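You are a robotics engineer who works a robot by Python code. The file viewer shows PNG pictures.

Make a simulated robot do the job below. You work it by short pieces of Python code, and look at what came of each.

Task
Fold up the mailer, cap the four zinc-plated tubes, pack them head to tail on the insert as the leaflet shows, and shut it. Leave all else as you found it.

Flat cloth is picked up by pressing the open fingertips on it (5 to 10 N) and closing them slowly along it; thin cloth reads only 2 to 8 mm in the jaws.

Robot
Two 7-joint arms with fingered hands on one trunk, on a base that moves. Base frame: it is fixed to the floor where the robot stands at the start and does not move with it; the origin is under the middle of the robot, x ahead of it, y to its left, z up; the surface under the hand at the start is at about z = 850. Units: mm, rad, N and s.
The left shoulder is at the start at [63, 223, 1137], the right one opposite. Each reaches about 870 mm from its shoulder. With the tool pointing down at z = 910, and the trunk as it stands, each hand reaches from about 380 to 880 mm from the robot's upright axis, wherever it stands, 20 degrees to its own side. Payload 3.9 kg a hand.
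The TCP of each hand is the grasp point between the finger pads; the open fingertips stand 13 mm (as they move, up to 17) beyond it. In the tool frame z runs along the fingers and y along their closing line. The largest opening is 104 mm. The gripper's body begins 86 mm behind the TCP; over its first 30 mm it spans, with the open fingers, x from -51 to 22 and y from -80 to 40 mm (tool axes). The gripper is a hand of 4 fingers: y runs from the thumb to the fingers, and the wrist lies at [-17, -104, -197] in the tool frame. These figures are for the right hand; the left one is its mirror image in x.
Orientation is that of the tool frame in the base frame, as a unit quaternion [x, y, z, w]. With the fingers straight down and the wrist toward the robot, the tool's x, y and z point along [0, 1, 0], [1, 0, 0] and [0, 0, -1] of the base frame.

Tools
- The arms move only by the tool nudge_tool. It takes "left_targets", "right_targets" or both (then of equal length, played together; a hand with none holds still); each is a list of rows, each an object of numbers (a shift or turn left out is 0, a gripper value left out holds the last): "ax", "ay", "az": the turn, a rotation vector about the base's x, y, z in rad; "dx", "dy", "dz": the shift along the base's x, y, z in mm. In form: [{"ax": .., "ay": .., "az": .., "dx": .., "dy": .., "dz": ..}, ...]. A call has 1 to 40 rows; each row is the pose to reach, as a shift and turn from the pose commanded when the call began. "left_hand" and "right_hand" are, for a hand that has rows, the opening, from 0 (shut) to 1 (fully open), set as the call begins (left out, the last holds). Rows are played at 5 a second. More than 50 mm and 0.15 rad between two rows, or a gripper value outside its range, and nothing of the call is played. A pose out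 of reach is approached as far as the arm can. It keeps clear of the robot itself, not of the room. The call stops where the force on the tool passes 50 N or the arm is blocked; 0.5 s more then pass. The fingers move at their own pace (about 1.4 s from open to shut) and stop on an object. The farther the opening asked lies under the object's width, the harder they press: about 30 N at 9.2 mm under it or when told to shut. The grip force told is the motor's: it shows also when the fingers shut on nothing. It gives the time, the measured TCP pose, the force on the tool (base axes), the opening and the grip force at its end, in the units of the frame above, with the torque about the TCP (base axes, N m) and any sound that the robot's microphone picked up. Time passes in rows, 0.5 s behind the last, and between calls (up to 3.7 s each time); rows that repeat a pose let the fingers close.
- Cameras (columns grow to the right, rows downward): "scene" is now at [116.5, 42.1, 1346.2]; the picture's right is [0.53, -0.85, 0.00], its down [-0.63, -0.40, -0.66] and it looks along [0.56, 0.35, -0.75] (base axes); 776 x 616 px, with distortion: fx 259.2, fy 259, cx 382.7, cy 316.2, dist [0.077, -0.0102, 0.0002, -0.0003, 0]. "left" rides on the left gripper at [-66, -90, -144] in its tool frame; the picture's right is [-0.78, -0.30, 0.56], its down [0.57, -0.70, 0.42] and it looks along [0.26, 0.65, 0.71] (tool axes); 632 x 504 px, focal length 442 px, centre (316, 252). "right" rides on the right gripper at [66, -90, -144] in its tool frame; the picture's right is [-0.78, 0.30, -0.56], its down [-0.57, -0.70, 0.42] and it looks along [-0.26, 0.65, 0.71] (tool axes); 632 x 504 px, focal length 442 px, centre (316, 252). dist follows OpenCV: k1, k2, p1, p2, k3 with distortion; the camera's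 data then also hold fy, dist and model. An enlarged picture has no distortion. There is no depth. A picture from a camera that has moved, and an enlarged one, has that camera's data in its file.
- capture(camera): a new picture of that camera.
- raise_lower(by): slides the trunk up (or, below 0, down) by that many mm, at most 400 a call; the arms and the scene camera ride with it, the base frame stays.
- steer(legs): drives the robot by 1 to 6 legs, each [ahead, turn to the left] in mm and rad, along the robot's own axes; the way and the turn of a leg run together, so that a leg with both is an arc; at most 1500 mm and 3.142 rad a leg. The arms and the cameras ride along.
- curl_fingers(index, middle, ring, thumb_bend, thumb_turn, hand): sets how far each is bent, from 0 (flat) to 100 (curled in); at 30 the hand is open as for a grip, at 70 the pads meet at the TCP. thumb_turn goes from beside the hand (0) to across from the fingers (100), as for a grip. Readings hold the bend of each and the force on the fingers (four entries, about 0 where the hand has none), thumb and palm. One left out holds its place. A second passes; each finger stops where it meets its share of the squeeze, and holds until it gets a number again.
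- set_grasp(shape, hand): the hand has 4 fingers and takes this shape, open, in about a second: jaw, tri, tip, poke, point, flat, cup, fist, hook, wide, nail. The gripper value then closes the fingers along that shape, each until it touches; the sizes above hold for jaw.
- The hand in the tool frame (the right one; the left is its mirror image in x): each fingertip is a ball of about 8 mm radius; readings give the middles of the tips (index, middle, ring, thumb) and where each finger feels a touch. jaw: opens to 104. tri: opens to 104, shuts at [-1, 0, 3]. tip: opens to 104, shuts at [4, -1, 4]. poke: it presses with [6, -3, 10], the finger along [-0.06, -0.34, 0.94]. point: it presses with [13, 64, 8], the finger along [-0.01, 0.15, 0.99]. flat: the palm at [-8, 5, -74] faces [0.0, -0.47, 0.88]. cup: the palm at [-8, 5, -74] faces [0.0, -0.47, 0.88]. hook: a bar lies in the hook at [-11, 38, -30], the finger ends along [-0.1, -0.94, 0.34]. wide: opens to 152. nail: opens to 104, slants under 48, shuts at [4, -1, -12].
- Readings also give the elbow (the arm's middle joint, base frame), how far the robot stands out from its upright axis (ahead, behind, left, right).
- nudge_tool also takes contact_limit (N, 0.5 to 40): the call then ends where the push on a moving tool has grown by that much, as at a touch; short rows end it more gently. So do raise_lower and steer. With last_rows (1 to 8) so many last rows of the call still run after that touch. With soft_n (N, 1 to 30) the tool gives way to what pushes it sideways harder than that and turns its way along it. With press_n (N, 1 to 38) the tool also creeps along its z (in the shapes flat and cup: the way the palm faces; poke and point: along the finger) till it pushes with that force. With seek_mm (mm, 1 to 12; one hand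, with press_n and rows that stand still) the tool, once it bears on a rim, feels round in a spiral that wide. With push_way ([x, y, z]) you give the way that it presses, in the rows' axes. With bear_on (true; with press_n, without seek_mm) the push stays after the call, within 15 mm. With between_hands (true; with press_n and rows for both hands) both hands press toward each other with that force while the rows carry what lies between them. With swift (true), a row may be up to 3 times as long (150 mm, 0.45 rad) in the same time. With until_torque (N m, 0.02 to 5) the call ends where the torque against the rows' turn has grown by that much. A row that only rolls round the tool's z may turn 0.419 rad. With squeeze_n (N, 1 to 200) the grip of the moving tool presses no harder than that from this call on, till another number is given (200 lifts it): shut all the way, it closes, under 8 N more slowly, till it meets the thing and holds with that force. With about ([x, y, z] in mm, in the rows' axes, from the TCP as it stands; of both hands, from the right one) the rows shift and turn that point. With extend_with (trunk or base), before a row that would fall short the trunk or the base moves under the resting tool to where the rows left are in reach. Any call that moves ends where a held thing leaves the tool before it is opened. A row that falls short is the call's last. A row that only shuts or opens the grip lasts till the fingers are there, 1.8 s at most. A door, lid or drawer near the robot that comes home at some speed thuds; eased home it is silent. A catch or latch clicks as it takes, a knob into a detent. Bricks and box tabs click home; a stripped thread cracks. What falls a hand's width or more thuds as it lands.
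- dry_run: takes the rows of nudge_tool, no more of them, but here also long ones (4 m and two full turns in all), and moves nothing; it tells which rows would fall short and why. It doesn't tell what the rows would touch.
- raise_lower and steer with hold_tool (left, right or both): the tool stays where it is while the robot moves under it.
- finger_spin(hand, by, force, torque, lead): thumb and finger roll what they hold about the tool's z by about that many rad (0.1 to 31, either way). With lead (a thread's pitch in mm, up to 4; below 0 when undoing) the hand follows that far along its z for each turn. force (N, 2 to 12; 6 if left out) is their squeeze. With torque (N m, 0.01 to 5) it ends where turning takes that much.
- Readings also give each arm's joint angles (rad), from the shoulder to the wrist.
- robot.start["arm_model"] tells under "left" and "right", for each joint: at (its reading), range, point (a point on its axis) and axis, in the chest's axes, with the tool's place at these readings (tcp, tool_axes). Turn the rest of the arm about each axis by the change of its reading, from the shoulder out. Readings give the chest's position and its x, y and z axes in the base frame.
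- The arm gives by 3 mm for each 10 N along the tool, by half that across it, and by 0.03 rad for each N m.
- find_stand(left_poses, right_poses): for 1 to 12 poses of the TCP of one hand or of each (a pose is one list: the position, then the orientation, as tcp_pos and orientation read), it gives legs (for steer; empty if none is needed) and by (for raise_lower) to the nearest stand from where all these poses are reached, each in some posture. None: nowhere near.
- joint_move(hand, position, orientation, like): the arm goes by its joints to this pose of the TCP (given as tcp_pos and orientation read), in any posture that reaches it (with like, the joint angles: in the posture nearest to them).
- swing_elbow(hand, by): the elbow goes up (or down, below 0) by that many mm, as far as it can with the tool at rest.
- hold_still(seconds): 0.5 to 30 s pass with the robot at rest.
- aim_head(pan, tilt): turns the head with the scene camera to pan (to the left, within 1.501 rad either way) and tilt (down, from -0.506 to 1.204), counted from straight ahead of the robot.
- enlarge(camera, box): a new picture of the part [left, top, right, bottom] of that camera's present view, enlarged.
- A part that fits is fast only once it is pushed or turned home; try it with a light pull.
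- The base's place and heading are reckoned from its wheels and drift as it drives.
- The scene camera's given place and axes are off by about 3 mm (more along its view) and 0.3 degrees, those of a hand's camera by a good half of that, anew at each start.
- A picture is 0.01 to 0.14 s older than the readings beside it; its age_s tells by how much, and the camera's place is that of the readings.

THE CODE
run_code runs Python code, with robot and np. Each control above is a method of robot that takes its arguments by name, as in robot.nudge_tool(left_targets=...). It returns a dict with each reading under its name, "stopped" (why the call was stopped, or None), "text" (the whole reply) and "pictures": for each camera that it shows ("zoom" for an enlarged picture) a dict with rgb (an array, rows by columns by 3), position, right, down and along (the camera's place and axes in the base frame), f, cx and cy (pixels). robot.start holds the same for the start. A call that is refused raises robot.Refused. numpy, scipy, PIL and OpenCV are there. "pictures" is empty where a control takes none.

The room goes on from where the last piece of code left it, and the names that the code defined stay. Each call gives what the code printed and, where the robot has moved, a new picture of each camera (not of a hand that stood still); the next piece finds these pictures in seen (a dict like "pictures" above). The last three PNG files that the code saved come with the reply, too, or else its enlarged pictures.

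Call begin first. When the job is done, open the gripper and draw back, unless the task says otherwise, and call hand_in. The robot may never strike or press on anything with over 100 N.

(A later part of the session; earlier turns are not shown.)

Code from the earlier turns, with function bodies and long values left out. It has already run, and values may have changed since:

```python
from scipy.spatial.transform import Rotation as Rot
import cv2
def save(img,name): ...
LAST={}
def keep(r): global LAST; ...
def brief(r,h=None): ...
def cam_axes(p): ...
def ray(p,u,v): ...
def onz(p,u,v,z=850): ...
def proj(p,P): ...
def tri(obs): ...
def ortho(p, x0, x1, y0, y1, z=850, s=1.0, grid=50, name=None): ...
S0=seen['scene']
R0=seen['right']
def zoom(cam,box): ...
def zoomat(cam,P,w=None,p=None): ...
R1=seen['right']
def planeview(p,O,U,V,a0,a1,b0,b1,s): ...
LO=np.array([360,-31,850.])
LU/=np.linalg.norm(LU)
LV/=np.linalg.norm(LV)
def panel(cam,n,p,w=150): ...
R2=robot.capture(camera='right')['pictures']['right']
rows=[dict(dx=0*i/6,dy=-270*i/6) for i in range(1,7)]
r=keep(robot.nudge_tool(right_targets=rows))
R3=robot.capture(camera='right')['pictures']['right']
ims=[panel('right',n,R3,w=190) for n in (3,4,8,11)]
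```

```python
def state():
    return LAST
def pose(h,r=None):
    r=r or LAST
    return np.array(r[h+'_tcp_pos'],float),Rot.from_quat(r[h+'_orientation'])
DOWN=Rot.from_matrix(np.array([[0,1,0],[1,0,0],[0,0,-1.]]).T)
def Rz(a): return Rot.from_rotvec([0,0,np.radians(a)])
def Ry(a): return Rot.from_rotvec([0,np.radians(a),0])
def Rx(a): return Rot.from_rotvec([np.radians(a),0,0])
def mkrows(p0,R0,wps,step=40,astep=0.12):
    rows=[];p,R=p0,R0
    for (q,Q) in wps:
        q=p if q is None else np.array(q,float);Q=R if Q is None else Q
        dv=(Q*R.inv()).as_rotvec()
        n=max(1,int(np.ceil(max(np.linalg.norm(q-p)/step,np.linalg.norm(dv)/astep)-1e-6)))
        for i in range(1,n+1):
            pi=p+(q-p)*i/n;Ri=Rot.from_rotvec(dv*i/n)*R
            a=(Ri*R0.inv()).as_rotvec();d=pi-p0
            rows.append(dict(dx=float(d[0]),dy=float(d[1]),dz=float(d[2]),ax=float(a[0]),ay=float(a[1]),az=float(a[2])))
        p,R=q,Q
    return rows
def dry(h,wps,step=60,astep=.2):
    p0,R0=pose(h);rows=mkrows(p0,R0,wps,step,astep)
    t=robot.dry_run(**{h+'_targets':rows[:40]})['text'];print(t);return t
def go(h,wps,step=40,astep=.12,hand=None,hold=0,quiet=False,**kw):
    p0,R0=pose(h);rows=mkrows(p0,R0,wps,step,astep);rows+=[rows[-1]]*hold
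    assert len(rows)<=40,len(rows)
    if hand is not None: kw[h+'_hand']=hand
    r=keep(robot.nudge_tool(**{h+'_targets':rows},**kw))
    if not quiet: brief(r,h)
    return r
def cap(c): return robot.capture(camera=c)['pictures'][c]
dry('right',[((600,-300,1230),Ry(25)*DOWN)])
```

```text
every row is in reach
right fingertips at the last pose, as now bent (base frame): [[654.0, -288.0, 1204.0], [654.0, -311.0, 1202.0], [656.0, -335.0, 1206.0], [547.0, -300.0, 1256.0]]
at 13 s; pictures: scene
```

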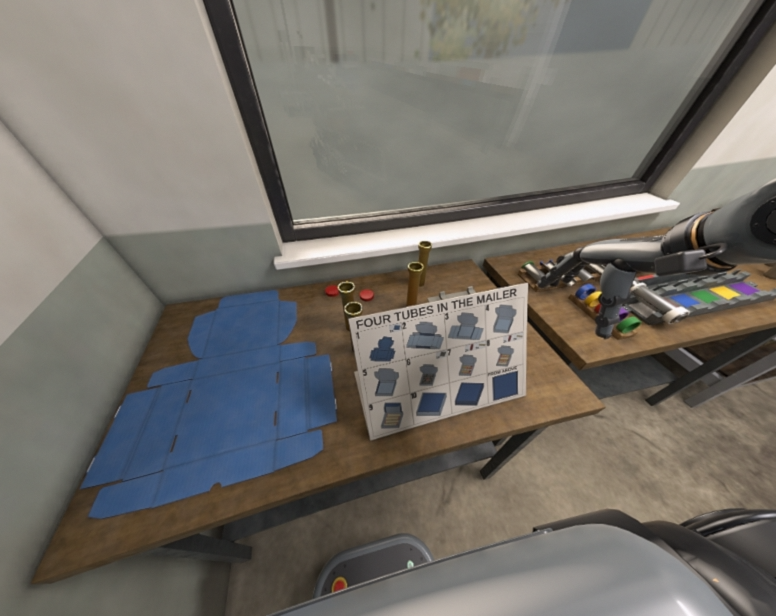

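```python
r=go('right',[((640,-400,1240),Ry(25)*DOWN)])
R4=cap('right')
r=go('right',[((640,-200,1240),Ry(25)*DOWN)])
R5=cap('right')
save(R4['rgb'],'a.png')
print(r['right_joint angles'],r['right_elbow'])
```

```text
t=14.8 stop=None
 right pos=[555.9, -397.3, 1226.9] q=[0.702, 0.696, -0.104, -0.107] F=[0.1, 0.1, -0.3] T=[0.01, -0.01, 0.02] open=104.0 g=0.0 ff=[0.1, 0.0, 0.1, 0.0, 0.0, 0.1]
  right hand out of reach, approached as far as the arm can: row 5 (row 5: joint 7 at its end (1 is at the shoulder); short by 11.0 mm and 0.017 rad)
  right joints allow a turn about the tool's z of: [2.094, 0.0]
t=17.2 stop=None
 right pos=[641.0, -200.1, 1239.9] q=[0.692, 0.689, -0.151, -0.152] F=[0.7, -0.4, -0.1] T=[0.03, 0.02, 0.01] open=104.0 g=0.1 ff=[0.0, 0.0, 0.0, 0.1, 0.1, 0.1]
  right joints allow a turn about the tool's z of: [1.222, -0.175]
[1.492, 0.925, -0.908, 0.991, -1.763, 1.744, -2.789] [337.0, -359.8, 1344.5]
at 17 s; pictures: scene, right, a.png
```

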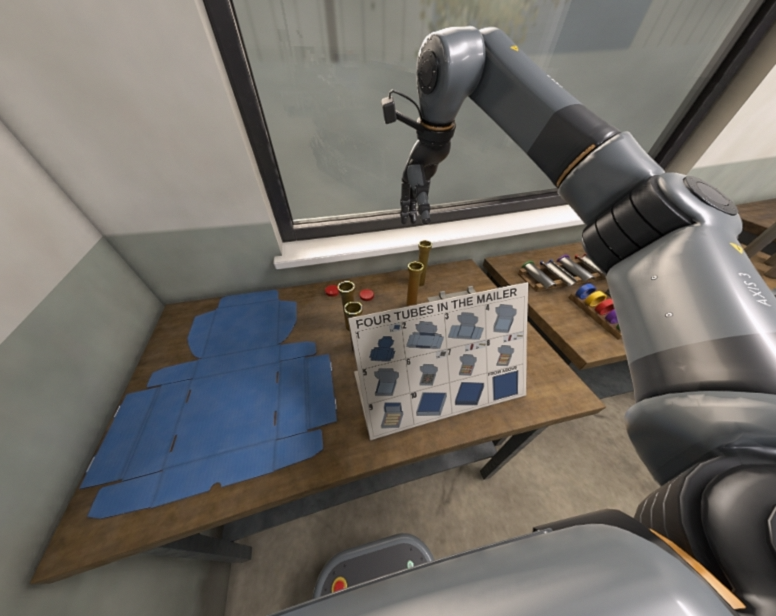

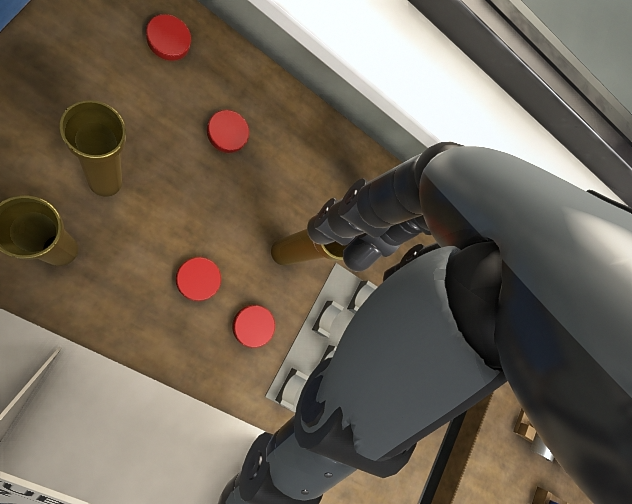

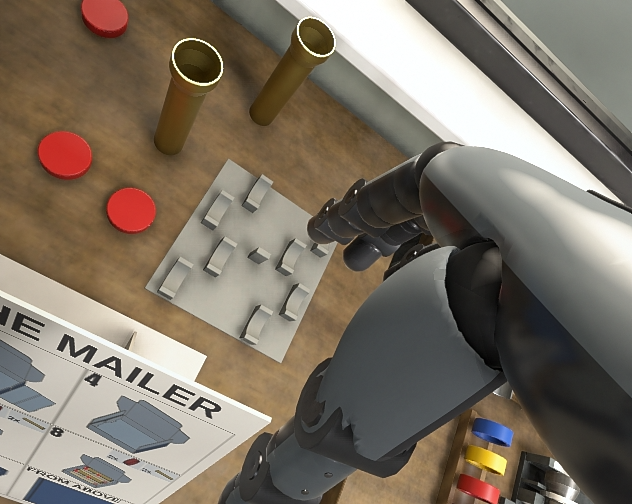

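```python
a=ortho(R4,500,1000,-600,100,s=1.5);b=ortho(R5,500,1000,-600,100,s=1.5)
save(np.vstack([a,b]),'a.png')
print('tube3 top',tri([(R4,197,61),(R1,339,149),(R3,242,49),(R0,233,75)]))
print('tube4 top',tri([(R4,316,36),(R1,397,136),(R3,320,52),(R0,313,72)]))
print('tube1 top',tri([(R5,27,226),(R1,114,86)]))
print('tube2 top',tri([(R5,93,128),(R1,159,39)]))
print('cap',tri([(R5,228,130),(R1,217,119),(R0,123,58),(R3,137,39)]))
print('cap',tri([(R5,199,278),(R4,65,153)]))
print('cap',tri([(R5,255,326),(R4,131,209)]))
print('ins corner',tri([(R5,266,397),(R4,145,287)]),tri([(R5,337,264),(R4,230,159)]))
print('leaflet TR',tri([(R4,271,419),(R0,360,305)]))
z=zoom('right',[150,230,310,370])
```

```text
tube3 top (array([ 767.05301918, -255.72957941, 1022.33383118]), [1.4, 1.0, 1.6, 1.0])
tube4 top (array([ 890.06602416, -328.12846293, 1019.29726011]), [1.1, 1.8, 2.2, 3.2])
tube1 top (array([ 620.41934531,  -41.66983438, 1022.27466046]), [0.1, 0.1])
tube2 top (array([ 711.53789497,  -32.23510842, 1022.76192494]), [0.4, 0.4])
cap (array([ 850.28578589, -107.66698809,  862.4121936 ]), [0.2, 1.1, 1.5, 2.2])
cap (array([ 675.24566505, -183.70756125,  859.91682294]), [0.5, 0.5])
cap (array([ 662.85384775, -274.07523353,  862.21326647]), [0.3, 0.3])
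ins corner (array([ 597.19007659, -336.85837365,  855.54573738]), [0.7, 0.7]) (array([ 795.89483864, -329.92423502,  852.93113505]), [1.0, 1.0])
leaflet TR (array([ 527.18122027, -443.9332925 , 1112.52904846]), [0.3, 0.3])
at 17 s; pictures: a.png
```

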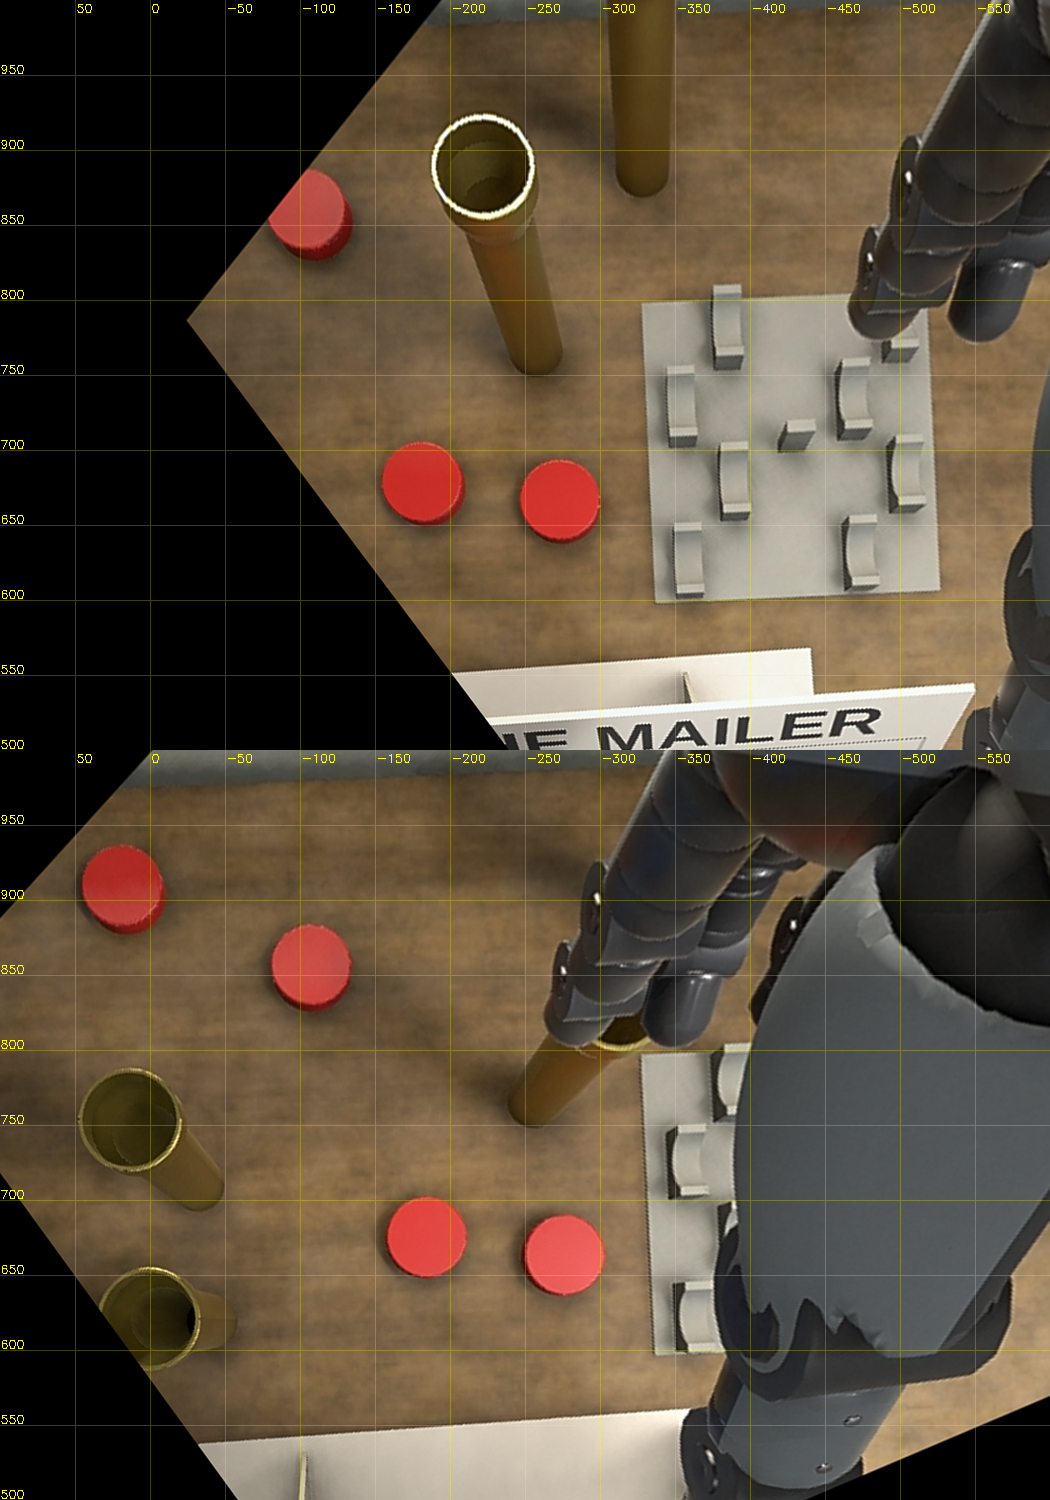

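```python
r=go('right',[((560,60,1230),Ry(20)*DOWN)])
R6=cap('right')
L0=cap('left')
r=keep(robot.aim_head(pan=0.7,tilt=0.85))
S1=cap('scene')
```

```text
t=19.1 stop=None
 right pos=[557.7, 61.5, 1230.7] q=[0.697, 0.696, -0.122, -0.122] F=[0.0, 0.3, 1.5] T=[-0.02, 0.0, -0.04] open=104.0 g=0.1 ff=[0.1, 0.0, 0.1, 0.0, 0.1, 0.0]
  right joints allow a turn about the tool's z of: [1.047, -0.698]
at 21 s; pictures: scene, right
```

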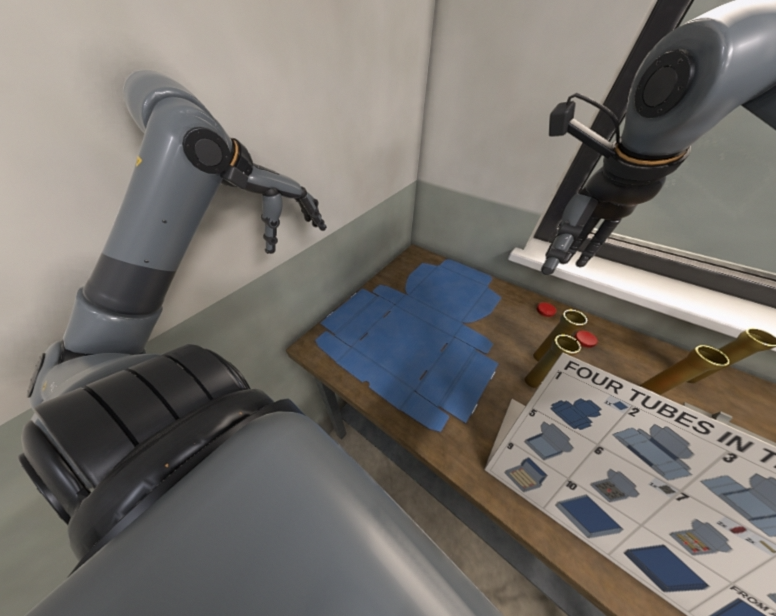

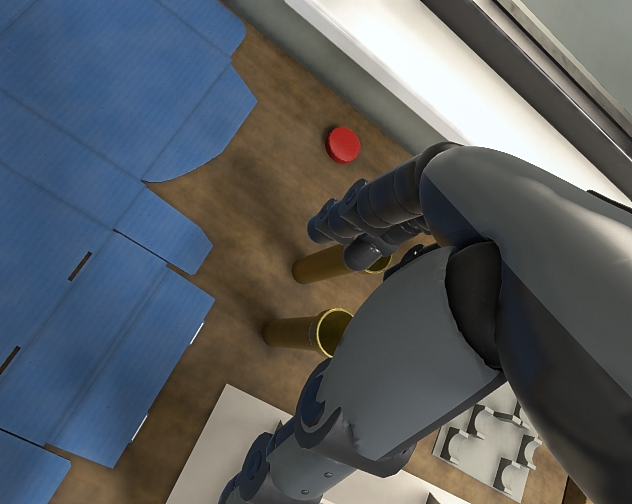

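```python
SS=robot.start['pictures']
print('corner paint line',tri([(S1,417,180),(S0,104,236),(SS['scene'],376,130),(L0,186,69)]))
print('sill left corner',tri([(S1,509,259),(S0,274,263)]))
print('table back left',tri([(S1,411,245),(L0,292,160),(SS['left'],238,108)]))
print('table front left',onz(S1,288,350),onz(S0,33,582))
a=ortho(L0,300,1000,0,620,s=1.5,z=852);b=ortho(R6,300,1000,-100,450,s=1.5,z=852)
save(np.hstack([a,b]),'a.png')
```

```text
corner paint line (array([ 944.29681552,  589.72121099, 1106.52511224]), [3.4, 4.9, 1.7, 5.3])
sill left corner (array([ 871.97083646,  182.02029583, 1014.53905375]), [11.5, 11.5])
table back left (array([914.59371986, 569.08095427, 869.63668444]), [2.4, 4.7, 4.8])
table front left [263.64501916 543.82349827 850.        ] [263.75709201 544.30660837 850.        ]
at 21 s; pictures: a.png
```

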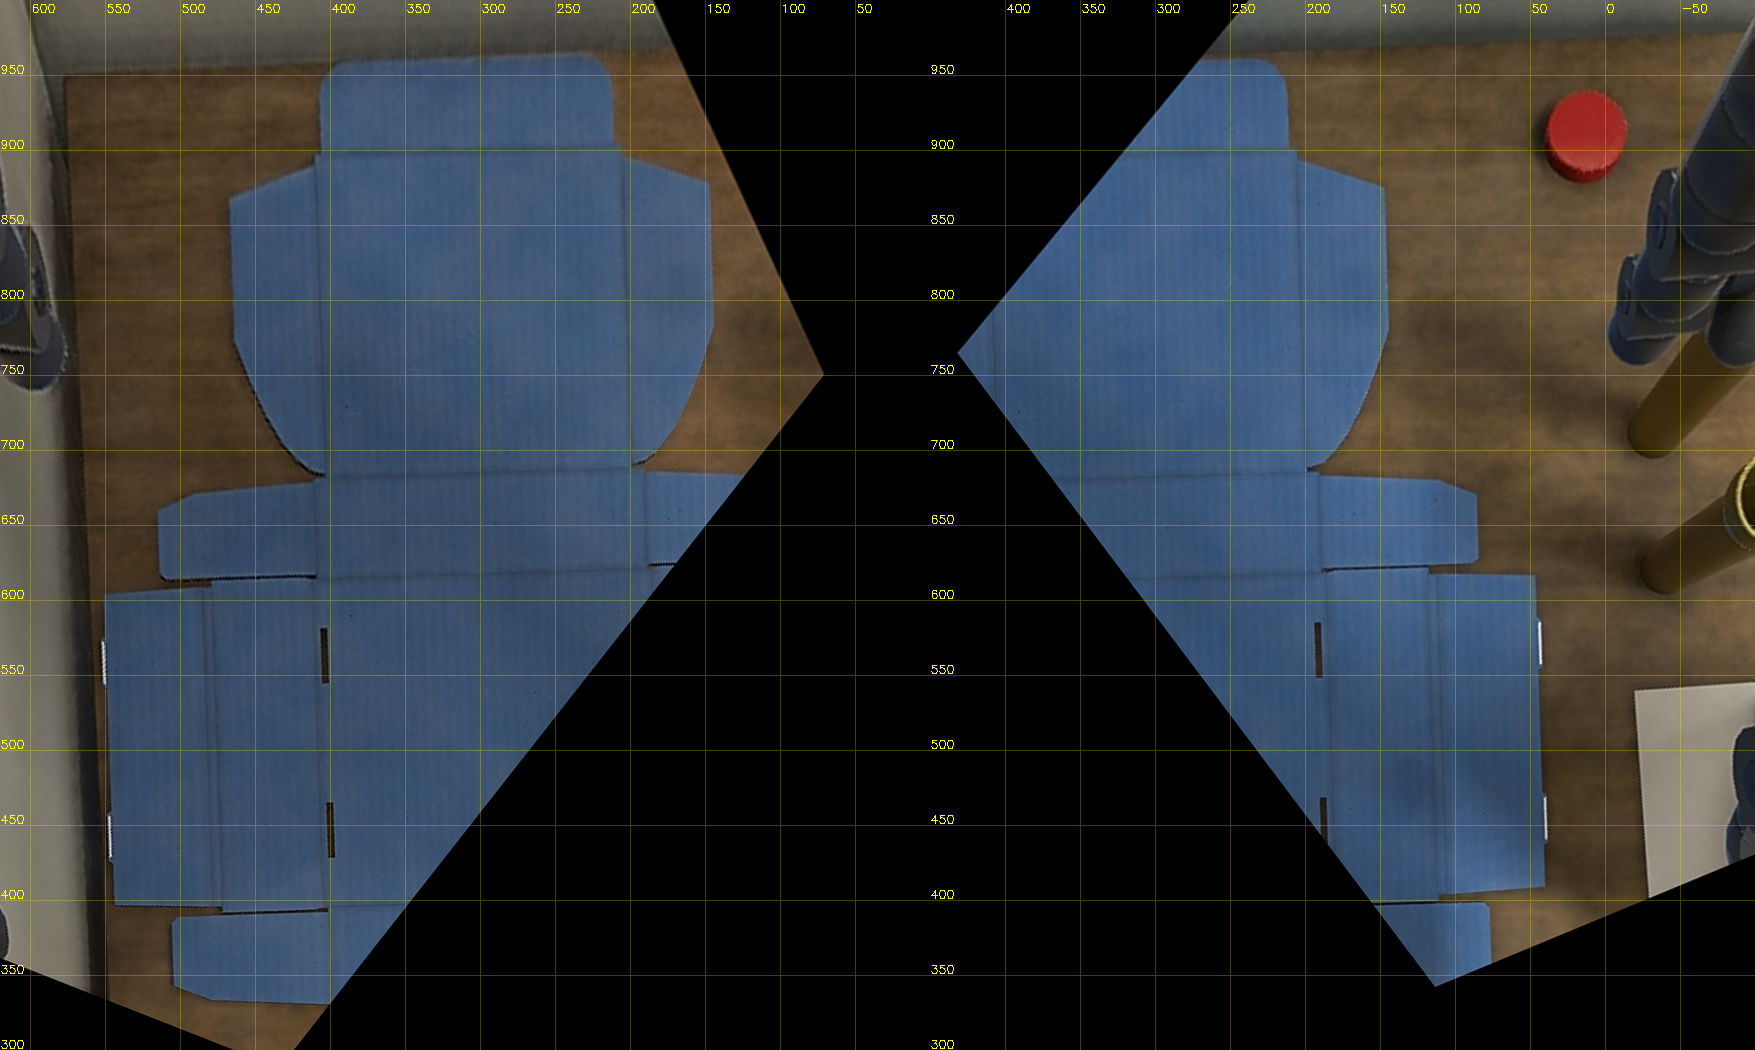

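```python
def lineplane(p,a,b):
    o,d1=ray(p,*a);_,d2=ray(p,*b);n=np.cross(d1,d2);return o,n/np.linalg.norm(n)
for zz in (1080,1100,1120):
    print(zz,[np.round(onz(S1,*uv,z=zz)) for uv in [(417,180),(145,338),(10,426)]],[np.round(onz(SS['scene'],*uv,z=zz)) for uv in [(376,130),(130,247)]],np.round(onz(L0,186,69,zz)))
r=keep(robot.set_grasp(shape='nail',hand='right'))
r=go('right',[(None,None)],hand=0.35,hold=5)
print(r['right_fingertips'],r['right_bend'])
p=cap('scene')
z=zoomat('scene',r['right_tcp_pos'],w=110,p=p)
z=zoomat('right',r['right_tcp_pos'],w=250)
```

```text
1080 [array([1005.,  632., 1080.]), array([  58.,  594., 1080.]), array([-117.,  560., 1080.])] [array([1029.,  646., 1080.]), array([ 222.,  605., 1080.])] [1003.  603. 1080.]
1100 [array([ 962.,  604., 1100.]), array([  61.,  568., 1100.]), array([-106.,  536., 1100.])] [array([ 961.,  601., 1100.]), array([ 214.,  563., 1100.])] [ 948.  589. 1100.]
1120 [array([ 919.,  576., 1120.]), array([  63.,  541., 1120.]), array([ -95.,  511., 1120.])] [array([ 892.,  555., 1120.]), array([ 206.,  521., 1120.])] [ 893.  575. 1120.]
t=24.8 stop=None
 right pos=[557.8, 59.5, 1230.4] q=[0.697, 0.696, -0.122, -0.124] F=[0.4, 0.2, -0.5] T=[0.03, -0.02, -0.02] open=35.7 g=0.0 ff=[0.0, 0.1, 0.0, 0.0, 0.0, 0.0]
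  left_mean force: [0.08, 0.18, -0.12]
  right_mean force: [-0.04, 0.01, -0.13]
  right joints allow a turn about the tool's z of: [1.047, -0.698]
[[9.3, 24.6, -10.5], [-10.8, -2.8, -44.9], [-29.9, -7.0, -54.1], [1.4, -27.1, -12.7]] [67.0, 93.0, 95.0, 47.0, 100.0]
at 25 s; pictures: scene, right, 049_zoom.png, 051_zoom.png
```

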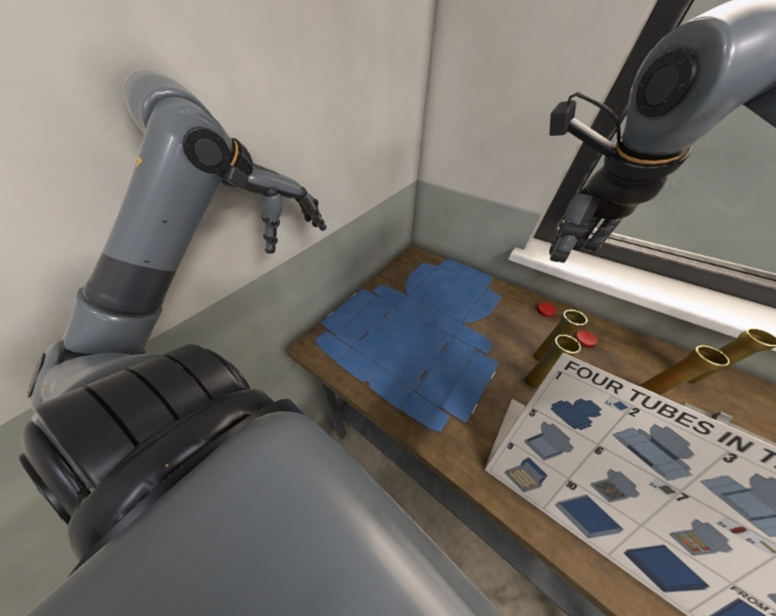

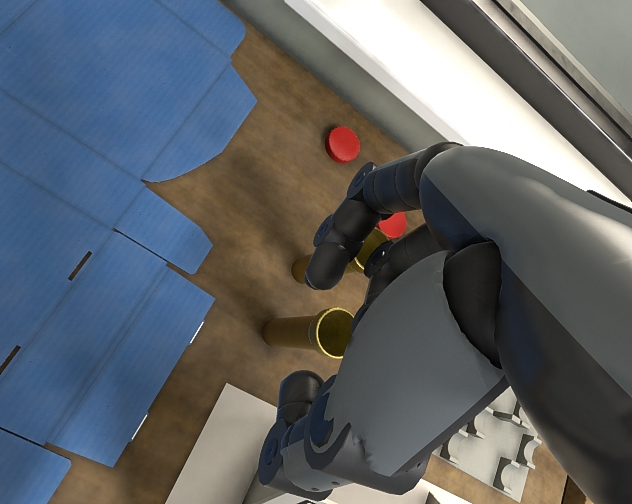

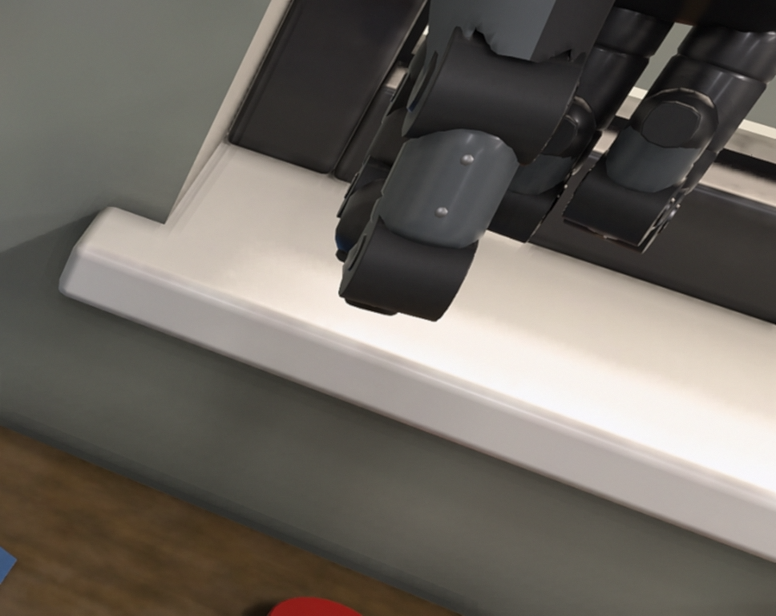

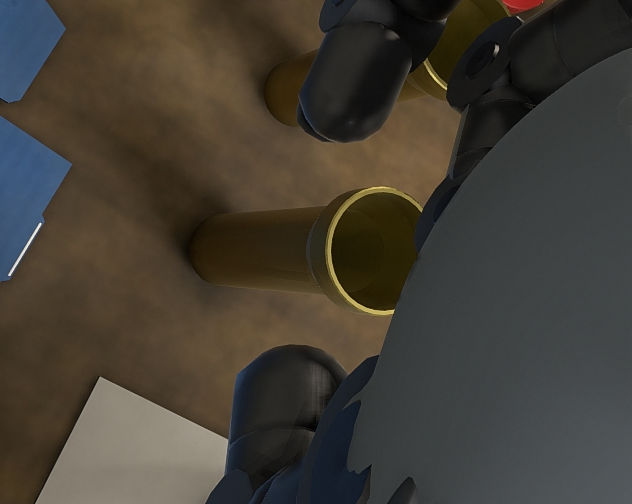

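```python
AM=robot.start['arm_model']
def fk(h,q,chest=None):
    m=AM[h];R=np.eye(3);t=np.zeros(3);pts=[];axs=[]
    for i in range(7):
        p=np.array(m['point'][i]);a=np.array(m['axis'][i]);a=a/np.linalg.norm(a)
        pts.append(R@p+t);axs.append(R@a)
        Ri=Rot.from_rotvec(a*(q[i]-m['at'][i])).as_matrix()
        t=R@(p-Ri@p)+t;R=R@Ri
    tcp=R@np.array(m['tcp'])+t;T=R@np.array(m['tool_axes']).T
    pts=np.array(pts);axs=np.array(axs)
    if chest is not None:
        c,A=chest;A=np.array(A).T
        tcp=A@tcp+c;T=A@T;pts=pts@A.T+c;axs=axs@A.T
    return tcp,T,pts,axs
def chest(r=None):
    r=r or LAST;return np.array(r['chest position']),np.array(r['chest axes'])
for h in('left','right'):
    tcp,T,pts,axs=fk(h,LAST[h+'_joint angles'],chest());print(h,tcp.round(),LAST[h+'_tcp_pos'],pts.round(),LAST[h+'_elbow'])
r=go('left',[((380,440,1200),None)],step=15,contact_limit=10);print(r['left_elbow'],r['left_joint angles'])
r=go('left',[((400,380,1200),None)],step=15,contact_limit=10);print(r['left_elbow'],r['left_joint angles'])
```

```text
left [ 364.  484. 1201.] [365.1, 484.3, 1201.5] [[  70.  153. 1284.]
 [  63.  222. 1285.]
 [  40.  293. 1241.]
 [   8.  475. 1153.]
 [  92.  483. 1229.]
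 [ 260.  501. 1398.]
 [ 293.  501. 1354.]] [6.4, 475.7, 1155.1]
right [ 557.   58. 1230.] [557.8, 59.5, 1230.4] [[  70. -154. 1284.]
 [  91. -217. 1305.]
 [ 174. -236. 1317.]
 [ 375. -251. 1353.]
 [ 456. -180. 1389.]
 [ 526.   41. 1451.]
 [ 542.   41. 1398.]] [375.7, -250.7, 1354.3]
t=27.1 stop=None
 left pos=[379.8, 439.7, 1200.3] q=[0.708, 0.707, 0.0, 0.001] F=[0.9, 0.2, -0.5] T=[-0.01, 0.01, -0.03] open=103.8 g=0.1 ff=[0.0, 0.0, 0.0, 0.0, 0.2, 0.0]
  left joints allow a turn about the tool's z of: [2.269, -0.349]
[15.2, 481.5, 1155.1] [-0.328, 1.019, 0.904, 2.426, 1.339, -1.695, 0.328]
t=30.3 stop=stopped in row 5 (left hand): the arm was blocked; the commanded pose is now the measured one
 left pos=[398.7, 382.5, 1200.0] q=[0.708, 0.707, 0.0, 0.001] F=[0.1, -0.5, -0.2] T=[0.02, 0.02, 0.0] open=103.8 g=0.1 ff=[0.0, 0.0, 0.0, 0.0, 0.0, 0.0]
  left joints allow a turn about the tool's z of: [2.269, 0.0]
  the left forearm leant on something, up to 20 N: 
  stops so far: 1
  stopped in row 5 (left hand): the arm was blocked; the commanded pose is now the measured one
[30.4, 492.4, 1181.3] [-0.298, 1.121, 0.78, 2.508, 1.309, -1.635, 0.522]
at 30 s; pictures: scene, left
```

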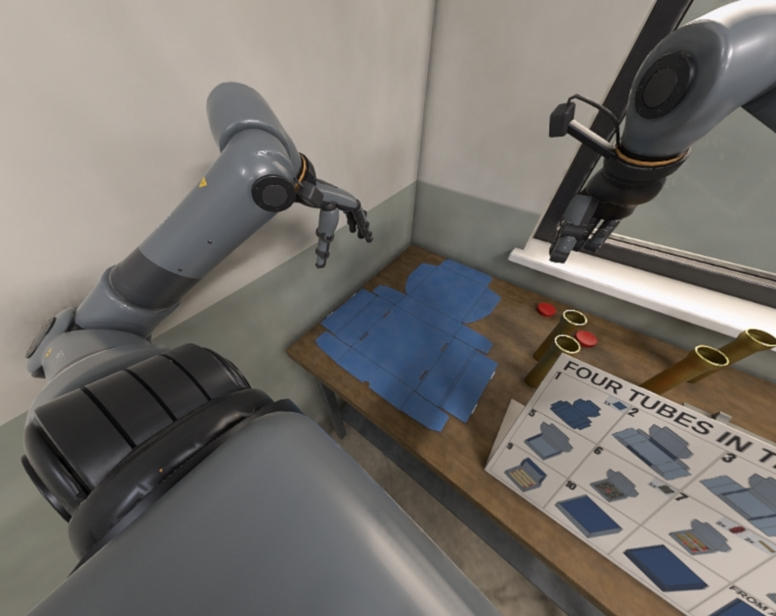

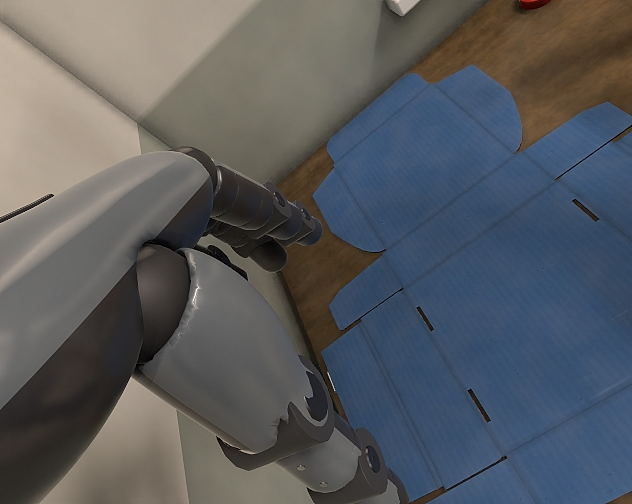

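```python
def jac(h,q,ch):
    tcp,T,pts,axs=fk(h,q,ch)
    J=np.zeros((6,7));J[:3]=np.cross(axs,tcp-pts).T;J[3:]=axs.T*300
    return tcp,T,pts,axs,J
def ik(h,p,R,q0,ch=None,it=60,lim=True):
    ch=ch or chest();q=np.array(q0,float);rg=np.array(AM[h]['range']);Rm=R.as_matrix()
    for k in range(it):
        tcp,T,pts,axs,J=jac(h,q,ch)
        e=np.r_[np.array(p)-tcp,Rot.from_matrix(Rm@T.T).as_rotvec()*300]
        if np.linalg.norm(e)<.2: break
        free=np.ones(7,bool)
        for _ in range(3):
            Jf=J*free;dq=Jf.T@np.linalg.solve(Jf@Jf.T+np.eye(6)*100,e)
            hit=((q<=rg[:,0]+1e-6)&(dq<0))|((q>=rg[:,1]-1e-6)&(dq>0))
            if not (hit&free).any(): break
            free&=~hit
        m=np.abs(dq).max()
        if m>.3:dq*=.3/m
        q=np.clip(q+dq,rg[:,0],rg[:,1])
    return q,np.linalg.norm(e),pts
def nullwalk(h,q,ch=None,n=15,ds=.1):
    ch=ch or chest();tcp0,T0,_,_=fk(h,q,ch);out=[]
    for sg in(1,-1):
        qq=np.array(q,float);prev=None
        for i in range(n):
            _,_,pts,_,J=jac(h,qq,ch);v=np.linalg.svd(J)[2][-1]
            if prev is None: v=v*np.sign(v[2])*sg
            elif v@prev<0:v=-v
            prev=v;qn,e,pts=ik(h,tcp0,Rot.from_matrix(T0),qq+ds*v,ch)
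            if e>1 or np.linalg.norm(qn-qq)<ds*.3:break
            qq=qn;out.append((sg*(i+1),qq.round(2),pts[3].round()))
    return sorted(out,key=lambda t:t[0])
for o in nullwalk('left',LAST['left_joint angles']):print(*o)
print(LAST['stands out'])
for P in [(450,382,1200),(500,382,1200),(550,382,1200)]:
    q,e,pts=ik('left',P,DOWN,LAST['left_joint angles']);print(P,q.round(2),e,pts[3].round())
```

```text
-7 [ 0.07  0.79  0.62  2.51  1.07 -2.01  0.39] [ 114.  440. 1097.]
-6 [ 0.03  0.84  0.63  2.51  1.11 -1.96  0.42] [ 101.  450. 1106.]
-5 [-0.02  0.89  0.65  2.51  1.15 -1.9   0.44] [  88.  459. 1117.]
-4 [-0.07  0.94  0.67  2.51  1.19 -1.85  0.46] [  76.  467. 1129.]
-3 [-0.13  0.99  0.69  2.51  1.22 -1.79  0.48] [  64.  475. 1141.]
-2 [-0.18  1.03  0.72  2.51  1.25 -1.74  0.5 ] [  52.  481. 1154.]
-1 [-0.24  1.08  0.75  2.51  1.28 -1.69  0.51] [  41.  487. 1167.]
1 [-0.36  1.16  0.82  2.51  1.33 -1.58  0.53] [  21.  495. 1194.]
2 [-0.42  1.2   0.85  2.5   1.36 -1.53  0.54] [  13.  497. 1208.]
3 [-0.49  1.23  0.89  2.5   1.38 -1.49  0.55] [   5.  499. 1222.]
4 [-0.56  1.26  0.94  2.5   1.4  -1.44  0.56] [  -3.  501. 1235.]
5 [-0.62  1.29  0.98  2.5   1.42 -1.4   0.56] [  -9.  501. 1248.]
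6 [-0.69  1.32  1.03  2.5   1.44 -1.35  0.57] [ -15.  501. 1261.]
7 [-0.77  1.34  1.08  2.49  1.45 -1.31  0.57] [ -20.  501. 1273.]
8 [-0.84  1.36  1.13  2.49  1.47 -1.27  0.58] [ -25.  500. 1285.]
9 [-0.91  1.37  1.19  2.49  1.48 -1.24  0.58] [ -29.  499. 1296.]
10 [-0.98  1.39  1.24  2.49  1.5  -1.2   0.58] [ -33.  497. 1308.]
11 [-1.06  1.4   1.29  2.49  1.51 -1.16  0.58] [ -36.  495. 1318.]
12 [-1.13  1.41  1.35  2.48  1.52 -1.13  0.58] [ -39.  493. 1329.]
[633.0, 235.0, 566.0, 326.0]
(450, 382, 1200) [-0.19  1.28  0.6   2.37  1.29 -1.52  0.56] 0.08220332653540399 [  62.  504. 1215.]
(500, 382, 1200) [-0.05  1.44  0.38  2.22  1.31 -1.38  0.6 ] 0.028250939404551517 [  92.  511. 1257.]
(550, 382, 1200) [ 0.25  1.62  0.    2.07  1.38 -1.21  0.62] 0.07022208253225393 [ 122.  508. 1309.]
at 30 s; pictures: none, as the robot has not moved
```

```python
r=keep(robot.swing_elbow(hand='left',by=-45));brief(r,'left');print(r['left_elbow'],r['stands out'])
keep(robot.aim_head(pan=-1.5,tilt=1.0));A=cap('scene')
keep(robot.aim_head(pan=1.5,tilt=1.0));B=cap('scene')
keep(robot.aim_head(pan=0.0,tilt=1.2));C=cap('scene')
save(np.hstack([A['rgb'],B['rgb']]),'a.png')
```

```text
t=31.2 stop=None
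 left pos=[398.2, 383.0, 1200.0] q=[0.708, 0.707, 0.0, 0.001] F=[-0.8, 0.5, 0.8] T=[0.03, 0.02, 0.05] open=103.8 g=0.0 ff=[0.0, 0.1, 0.1, 0.0, 0.0, 0.0]
  left hand out of reach, approached as far as the arm can: row 1
  stops so far: 1
[42.7, 485.6, 1161.6] [632.0, 235.0, 561.0, 326.0]
at 39 s; pictures: scene, a.png
```

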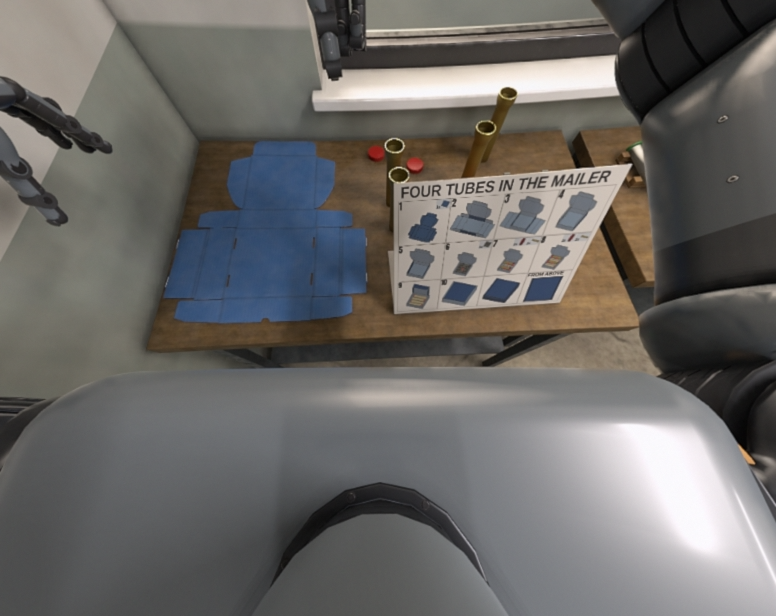

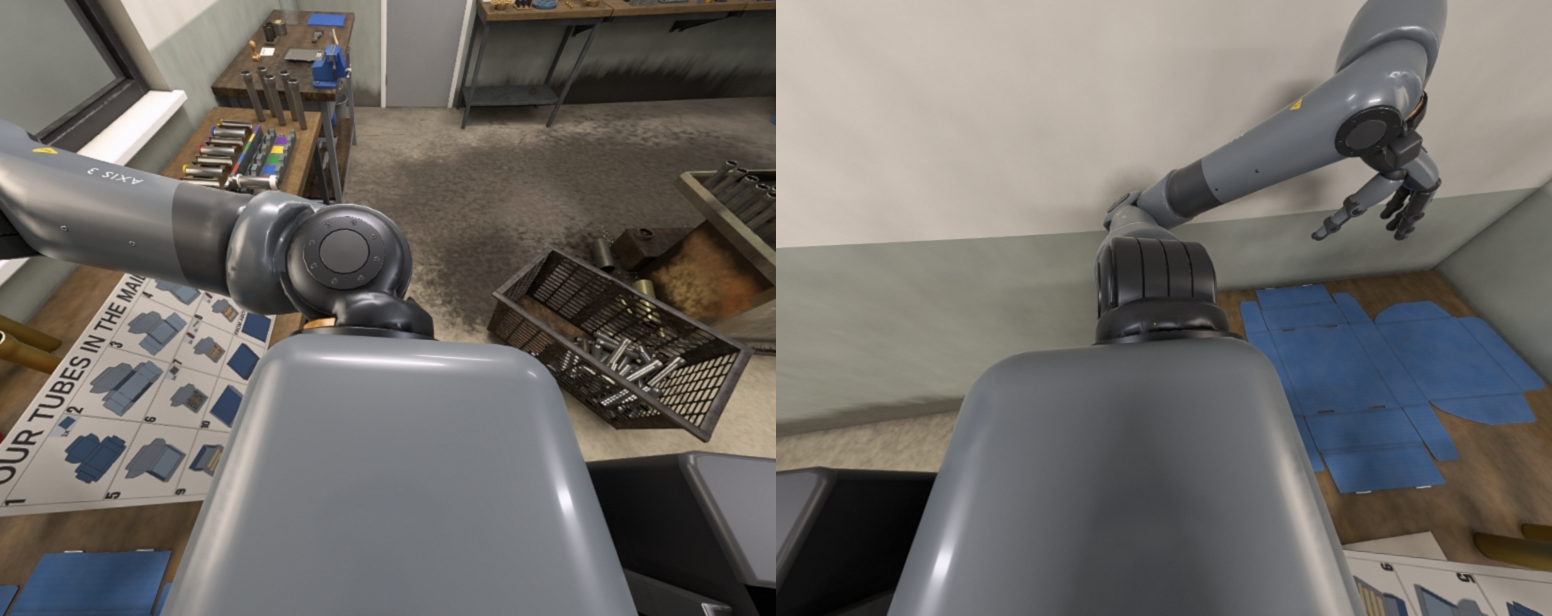

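```python
for uv in [(490,326),(495,292),(708,440),(620,428)]:
    print(uv,[onz(A,*uv,z=zz).round() for zz in(0,300)])
for uv in [(375,538),(320,570),(425,545),(437,570)]:
    print('base',[onz(S0,*uv,z=zz).round() for zz in(100,200,300)])
print('leg',onz(S0,250,558,0),onz(S0,484,476,0), 'floor-wall',onz(B,0,437,0),onz(B,180,403,0))
print('shelf',[ (onz(S0,238,535,z).round(),onz(S0,500,440,z).round()) for z in(150,250)])
```

```text
(490, 326) [array([-584., -995.,    0.]), array([-455., -808.,  300.])]
(495, 292) [array([ -661., -1283.,     0.]), array([ -516., -1038.,   300.])]
(708, 440) [array([-1507.,  -421.,     0.]), array([-1191.,  -350.,   300.])]
(620, 428) [array([-1129.,  -433.,     0.]), array([-890., -360.,  300.])]
base [array([254., -10., 100.]), array([245., -10., 200.]), array([237., -11., 300.])]
base [array([212., 206., 100.]), array([206., 190., 200.]), array([200., 174., 300.])]
base [array([ 197., -200.,  100.]), array([ 192., -187.,  200.]), array([ 187., -174.,  300.])]
base [array([ 125., -223.,  100.]), array([ 125., -208.,  200.]), array([ 126., -193.,  300.])]
leg [314.75574559 499.16019525   0.        ] [ 3.81846360e+02 -5.77001688e+02  2.27373675e-13] floor-wall [-1766.72867728   464.08889527     0.        ] [-1006.3232037    544.91032684     0.        ]
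shelf [(array([372., 504., 150.]), array([ 480., -669.,  150.])), (array([354., 465., 250.]), array([ 455., -620.,  250.]))]
at 39 s; pictures: none, as the robot has not moved
```

```python
def st(r=None):
    r=r or LAST;print('base',r['robot x, y, heading'],'chest',r['chest position'],'out',r['stands out'],'elb',r['left_elbow'],r['right_elbow'],'\n qL',r['left_joint angles'],'\n qR',r['right_joint angles'])
keep(robot.aim_head(pan=0.3,tilt=0.9))
r=keep(robot.steer(legs=[[0,-0.45],[110,0]]));brief(r);st()
```

```text
t=45.2 stop=stopped in leg 2: the robot was blocked (the scanner: something stands in the base's way); the commanded pose is now the measured one
 left pos=[583.2, 140.7, 1199.2] q=[0.849, 0.529, 0.0, 0.0] F=[0.1, -0.1, -0.1] T=[0.0, 0.03, 0.03] open=103.8 g=0.1 ff=[0.0, 0.2, 0.0, 0.1, 0.0, 0.0]
 right pos=[581.5, -218.7, 1230.1] q=[0.837, 0.519, -0.089, -0.148] F=[-0.7, -0.2, 0.1] T=[0.02, 0.01, -0.02] open=35.7 g=0.1 ff=[0.0, 0.1, 0.1, 0.0, 0.0, 0.1]
  stops so far: 2
  stopped in leg 2: the robot was blocked (the scanner: something stands in the base's way); the commanded pose is now the measured one
base [52.8, -25.1, -0.456] chest [56.4, -27.1, 1285.5] out [633.0, 241.0, 561.0, 325.0] elb [310.6, 387.8, 1160.2] [281.5, -419.2, 1349.3] 
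 qL [-0.211, 1.058, 0.733, 2.512, 1.267, -1.71, 0.503] 
 qR [1.625, 0.539, -0.97, 1.197, -1.824, 1.742, -2.201]
at 45 s; pictures: scene, right, left
```

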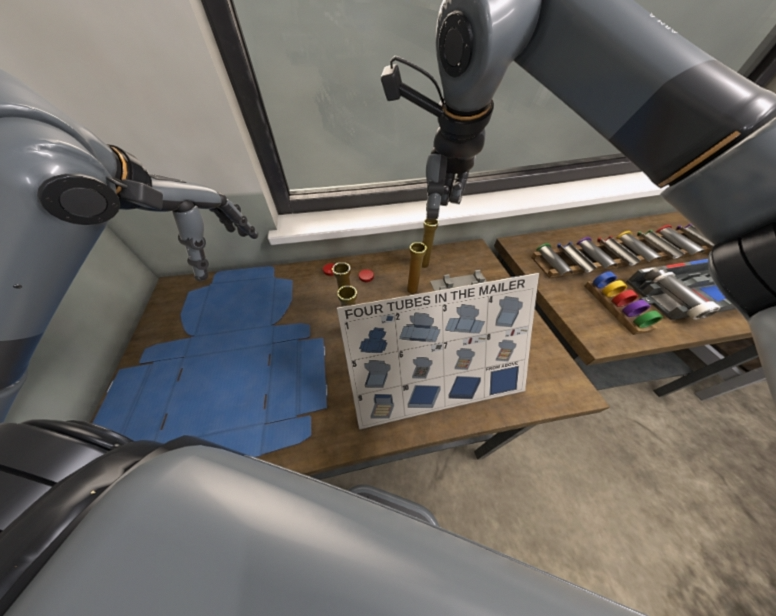

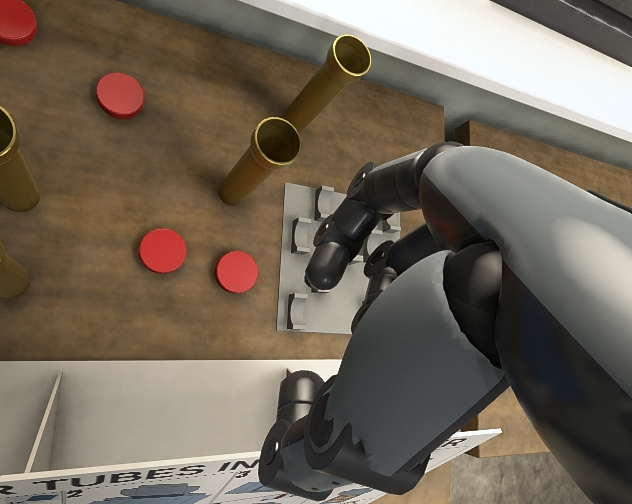

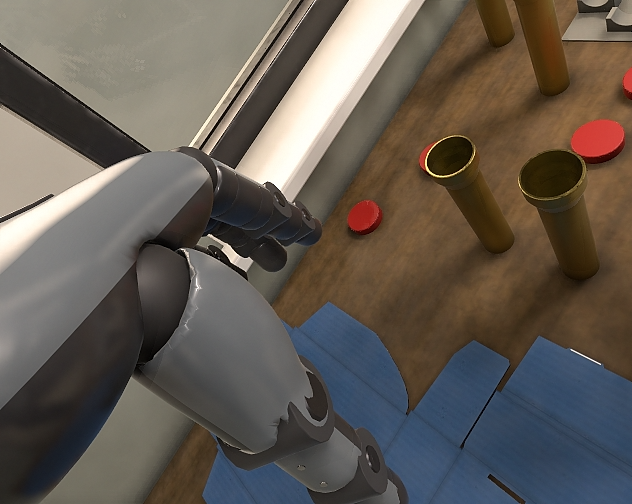

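```python
def body(h,q,ch):
    tcp,T,pts,axs=fk(h,q,ch);m=1 if h=='right' else -1
    S=[('elbow',pts[3],76)]
    for f in(.33,.66):S.append(('fore',pts[3]+(pts[5]-pts[3])*f,55))
    S.append(('upper',(pts[2]+pts[3])/2,62))
    hd=T@np.array([0,.6,.8])
    S+=[('wrist',pts[5],52),('wristback',pts[5]-hd*55,48),('flange',pts[5]+hd*70,42),('cam',tcp+T@np.array([66*m,-90,-144]),28),('palm',tcp+T@np.array([-13*m,-15,-100]),42)]
    return S
def segd(P,a,b):
    a=np.array(a,float);b=np.array(b,float);t=np.clip((P-a)@(b-a)/((b-a)@(b-a)),0,1);return np.linalg.norm(P-a-t*(b-a))
TUBES=[(620,-42),(711.5,-32),(767,-256),(890,-328)]
def leafd(P):
    O=np.array([360,-28,850.]);U=np.array([17,-418,0.]);V=np.array([150,6,262.])
    a=np.clip((P-O)@U/(U@U),0,1);b=np.clip((P-O)@V/(V@V),0,1);return np.linalg.norm(P-O-a*U-b*V)
def clear(S):
    best=(1e9,'')
    for n,P,r in S:
        ds={'wall':560+.04*P[0]-P[1],'back':985-.045*P[1]-P[0],'leaf':leafd(P),
            'table':np.hypot(max(0,290-.048*P[1]-P[0]),max(0,P[2]-850)),
            'sill':np.linalg.norm([max(0,915-.045*P[1]-P[0]),max(0,P[1]-190),max(0,P[2]-1010)])}
        for i,t in enumerate(TUBES): ds['tube%d'%i]=segd(P,(*t,850),(*t,1010))-26
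        for k,d in ds.items():
            if d-r<best[0]:best=(round(float(d-r)),n+'-'+k)
    return best
def marg(h,q):
    rg=np.array(AM[h]['range']);m=np.minimum(q-rg[:,0],rg[:,1]-q);return round(float(m.min()),2),int(m.argmin())+1
def sim(h,wps,q0=None,ch=None,show=True):
    ch=ch or chest();q=np.array(LAST[h+'_joint angles'] if q0 is None else q0,float)
    p,T,_,_=fk(h,q,ch);R=Rot.from_matrix(T);worst=(1e9,'');emax=0;mm=(9,0)
    for (P,Q) in wps:
        P=p if P is None else np.array(P,float);Q=R if Q is None else Q
        dv=(Q*R.inv()).as_rotvec();n=max(1,int(max(np.linalg.norm(P-p)/25,np.linalg.norm(dv)/.1)))
        for i in range(1,n+1):
            q,e,pts=ik(h,p+(P-p)*i/n,Rot.from_rotvec(dv*i/n)*R,q,ch);emax=max(emax,e)
            worst=min(worst,clear(body(h,q,ch)));mm=min(mm,marg(h,q))
        p,R=P,Q
        if show:print('  ',np.round(P),'q',q.round(2),'elb',pts[3].round(),'err %.0f'%emax,'clear',worst,'marg',mm)
    return q,emax,worst,mm
def chest_at(x,y,th,z):
    return np.array([x,y,z],float),Rz(th).as_matrix().T
def postures(h,P,R,ch=None,n=40,top=6,show=True):
    ch=ch or chest();rg=np.array(AM[h]['range']);rs=np.random.RandomState(0);out=[]
    for i in range(n):
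        q,e,pts=ik(h,P,R,rg[:,0]+(rg[:,1]-rg[:,0])*(.15+.7*rs.rand(7)),ch)
        if e<1: out.append((marg(h,q),clear(body(h,q,ch)),q.round(2),pts[3].round()))
    out.sort(key=lambda t:-min(t[0][0],t[1][0]/60))
    if show:
        for o in out[:top]:print(*o)
    return out
def B2W(p,R=None,r=None):
    x,y,th=(r or LAST)['robot x, y, heading'];Z=Rot.from_rotvec([0,0,th]);P=Z.apply(p)+[x,y,0]
    return P if R is None else (P,Z*R)
P,R=B2W([520,170,1170],Rz(-20)*Ry(-35)*DOWN);print(P)
sim('left',[(P,R)]);postures('left',P,R);
```

```text
[ 594.52824108 -101.45779472 1170.        ]
   [ 595. -101. 1170.] q [-1.05  1.99  0.71  2.37 -0.3  -0.49  2.07] elb [ 371.  364. 1386.] err 22 clear (62, 'elbow-wall') marg (0.0, 1)
(0.16, 4) (97, 'palm-leaf') [ 0.03  1.37  0.1   2.35 -2.29  0.69 -2.45] [ 374.  381. 1231.]
(0.14, 4) (97, 'palm-leaf') [-0.98  1.99  0.65  2.38 -0.3  -0.49  2.08] [ 371.  364. 1387.]
(0.14, 7) (97, 'palm-leaf') [ 0.02  0.91  0.17  2.35 -2.29  0.92 -2.86] [ 351.  335. 1114.]
(0.12, 4) (97, 'palm-leaf') [-0.39  2.1   0.06  2.39 -0.41 -0.49  2.3 ] [ 370.  350. 1418.]
(0.12, 4) (97, 'palm-leaf') [-0.7   2.01  0.37  2.39 -0.32 -0.49  2.13] [ 371.  361. 1394.]
(0.12, 4) (97, 'palm-leaf') [-0.43  2.07  0.1   2.39 -0.38 -0.49  2.26] [ 370.  353. 1412.]
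at 45 s; pictures: none, as the robot has not moved
```

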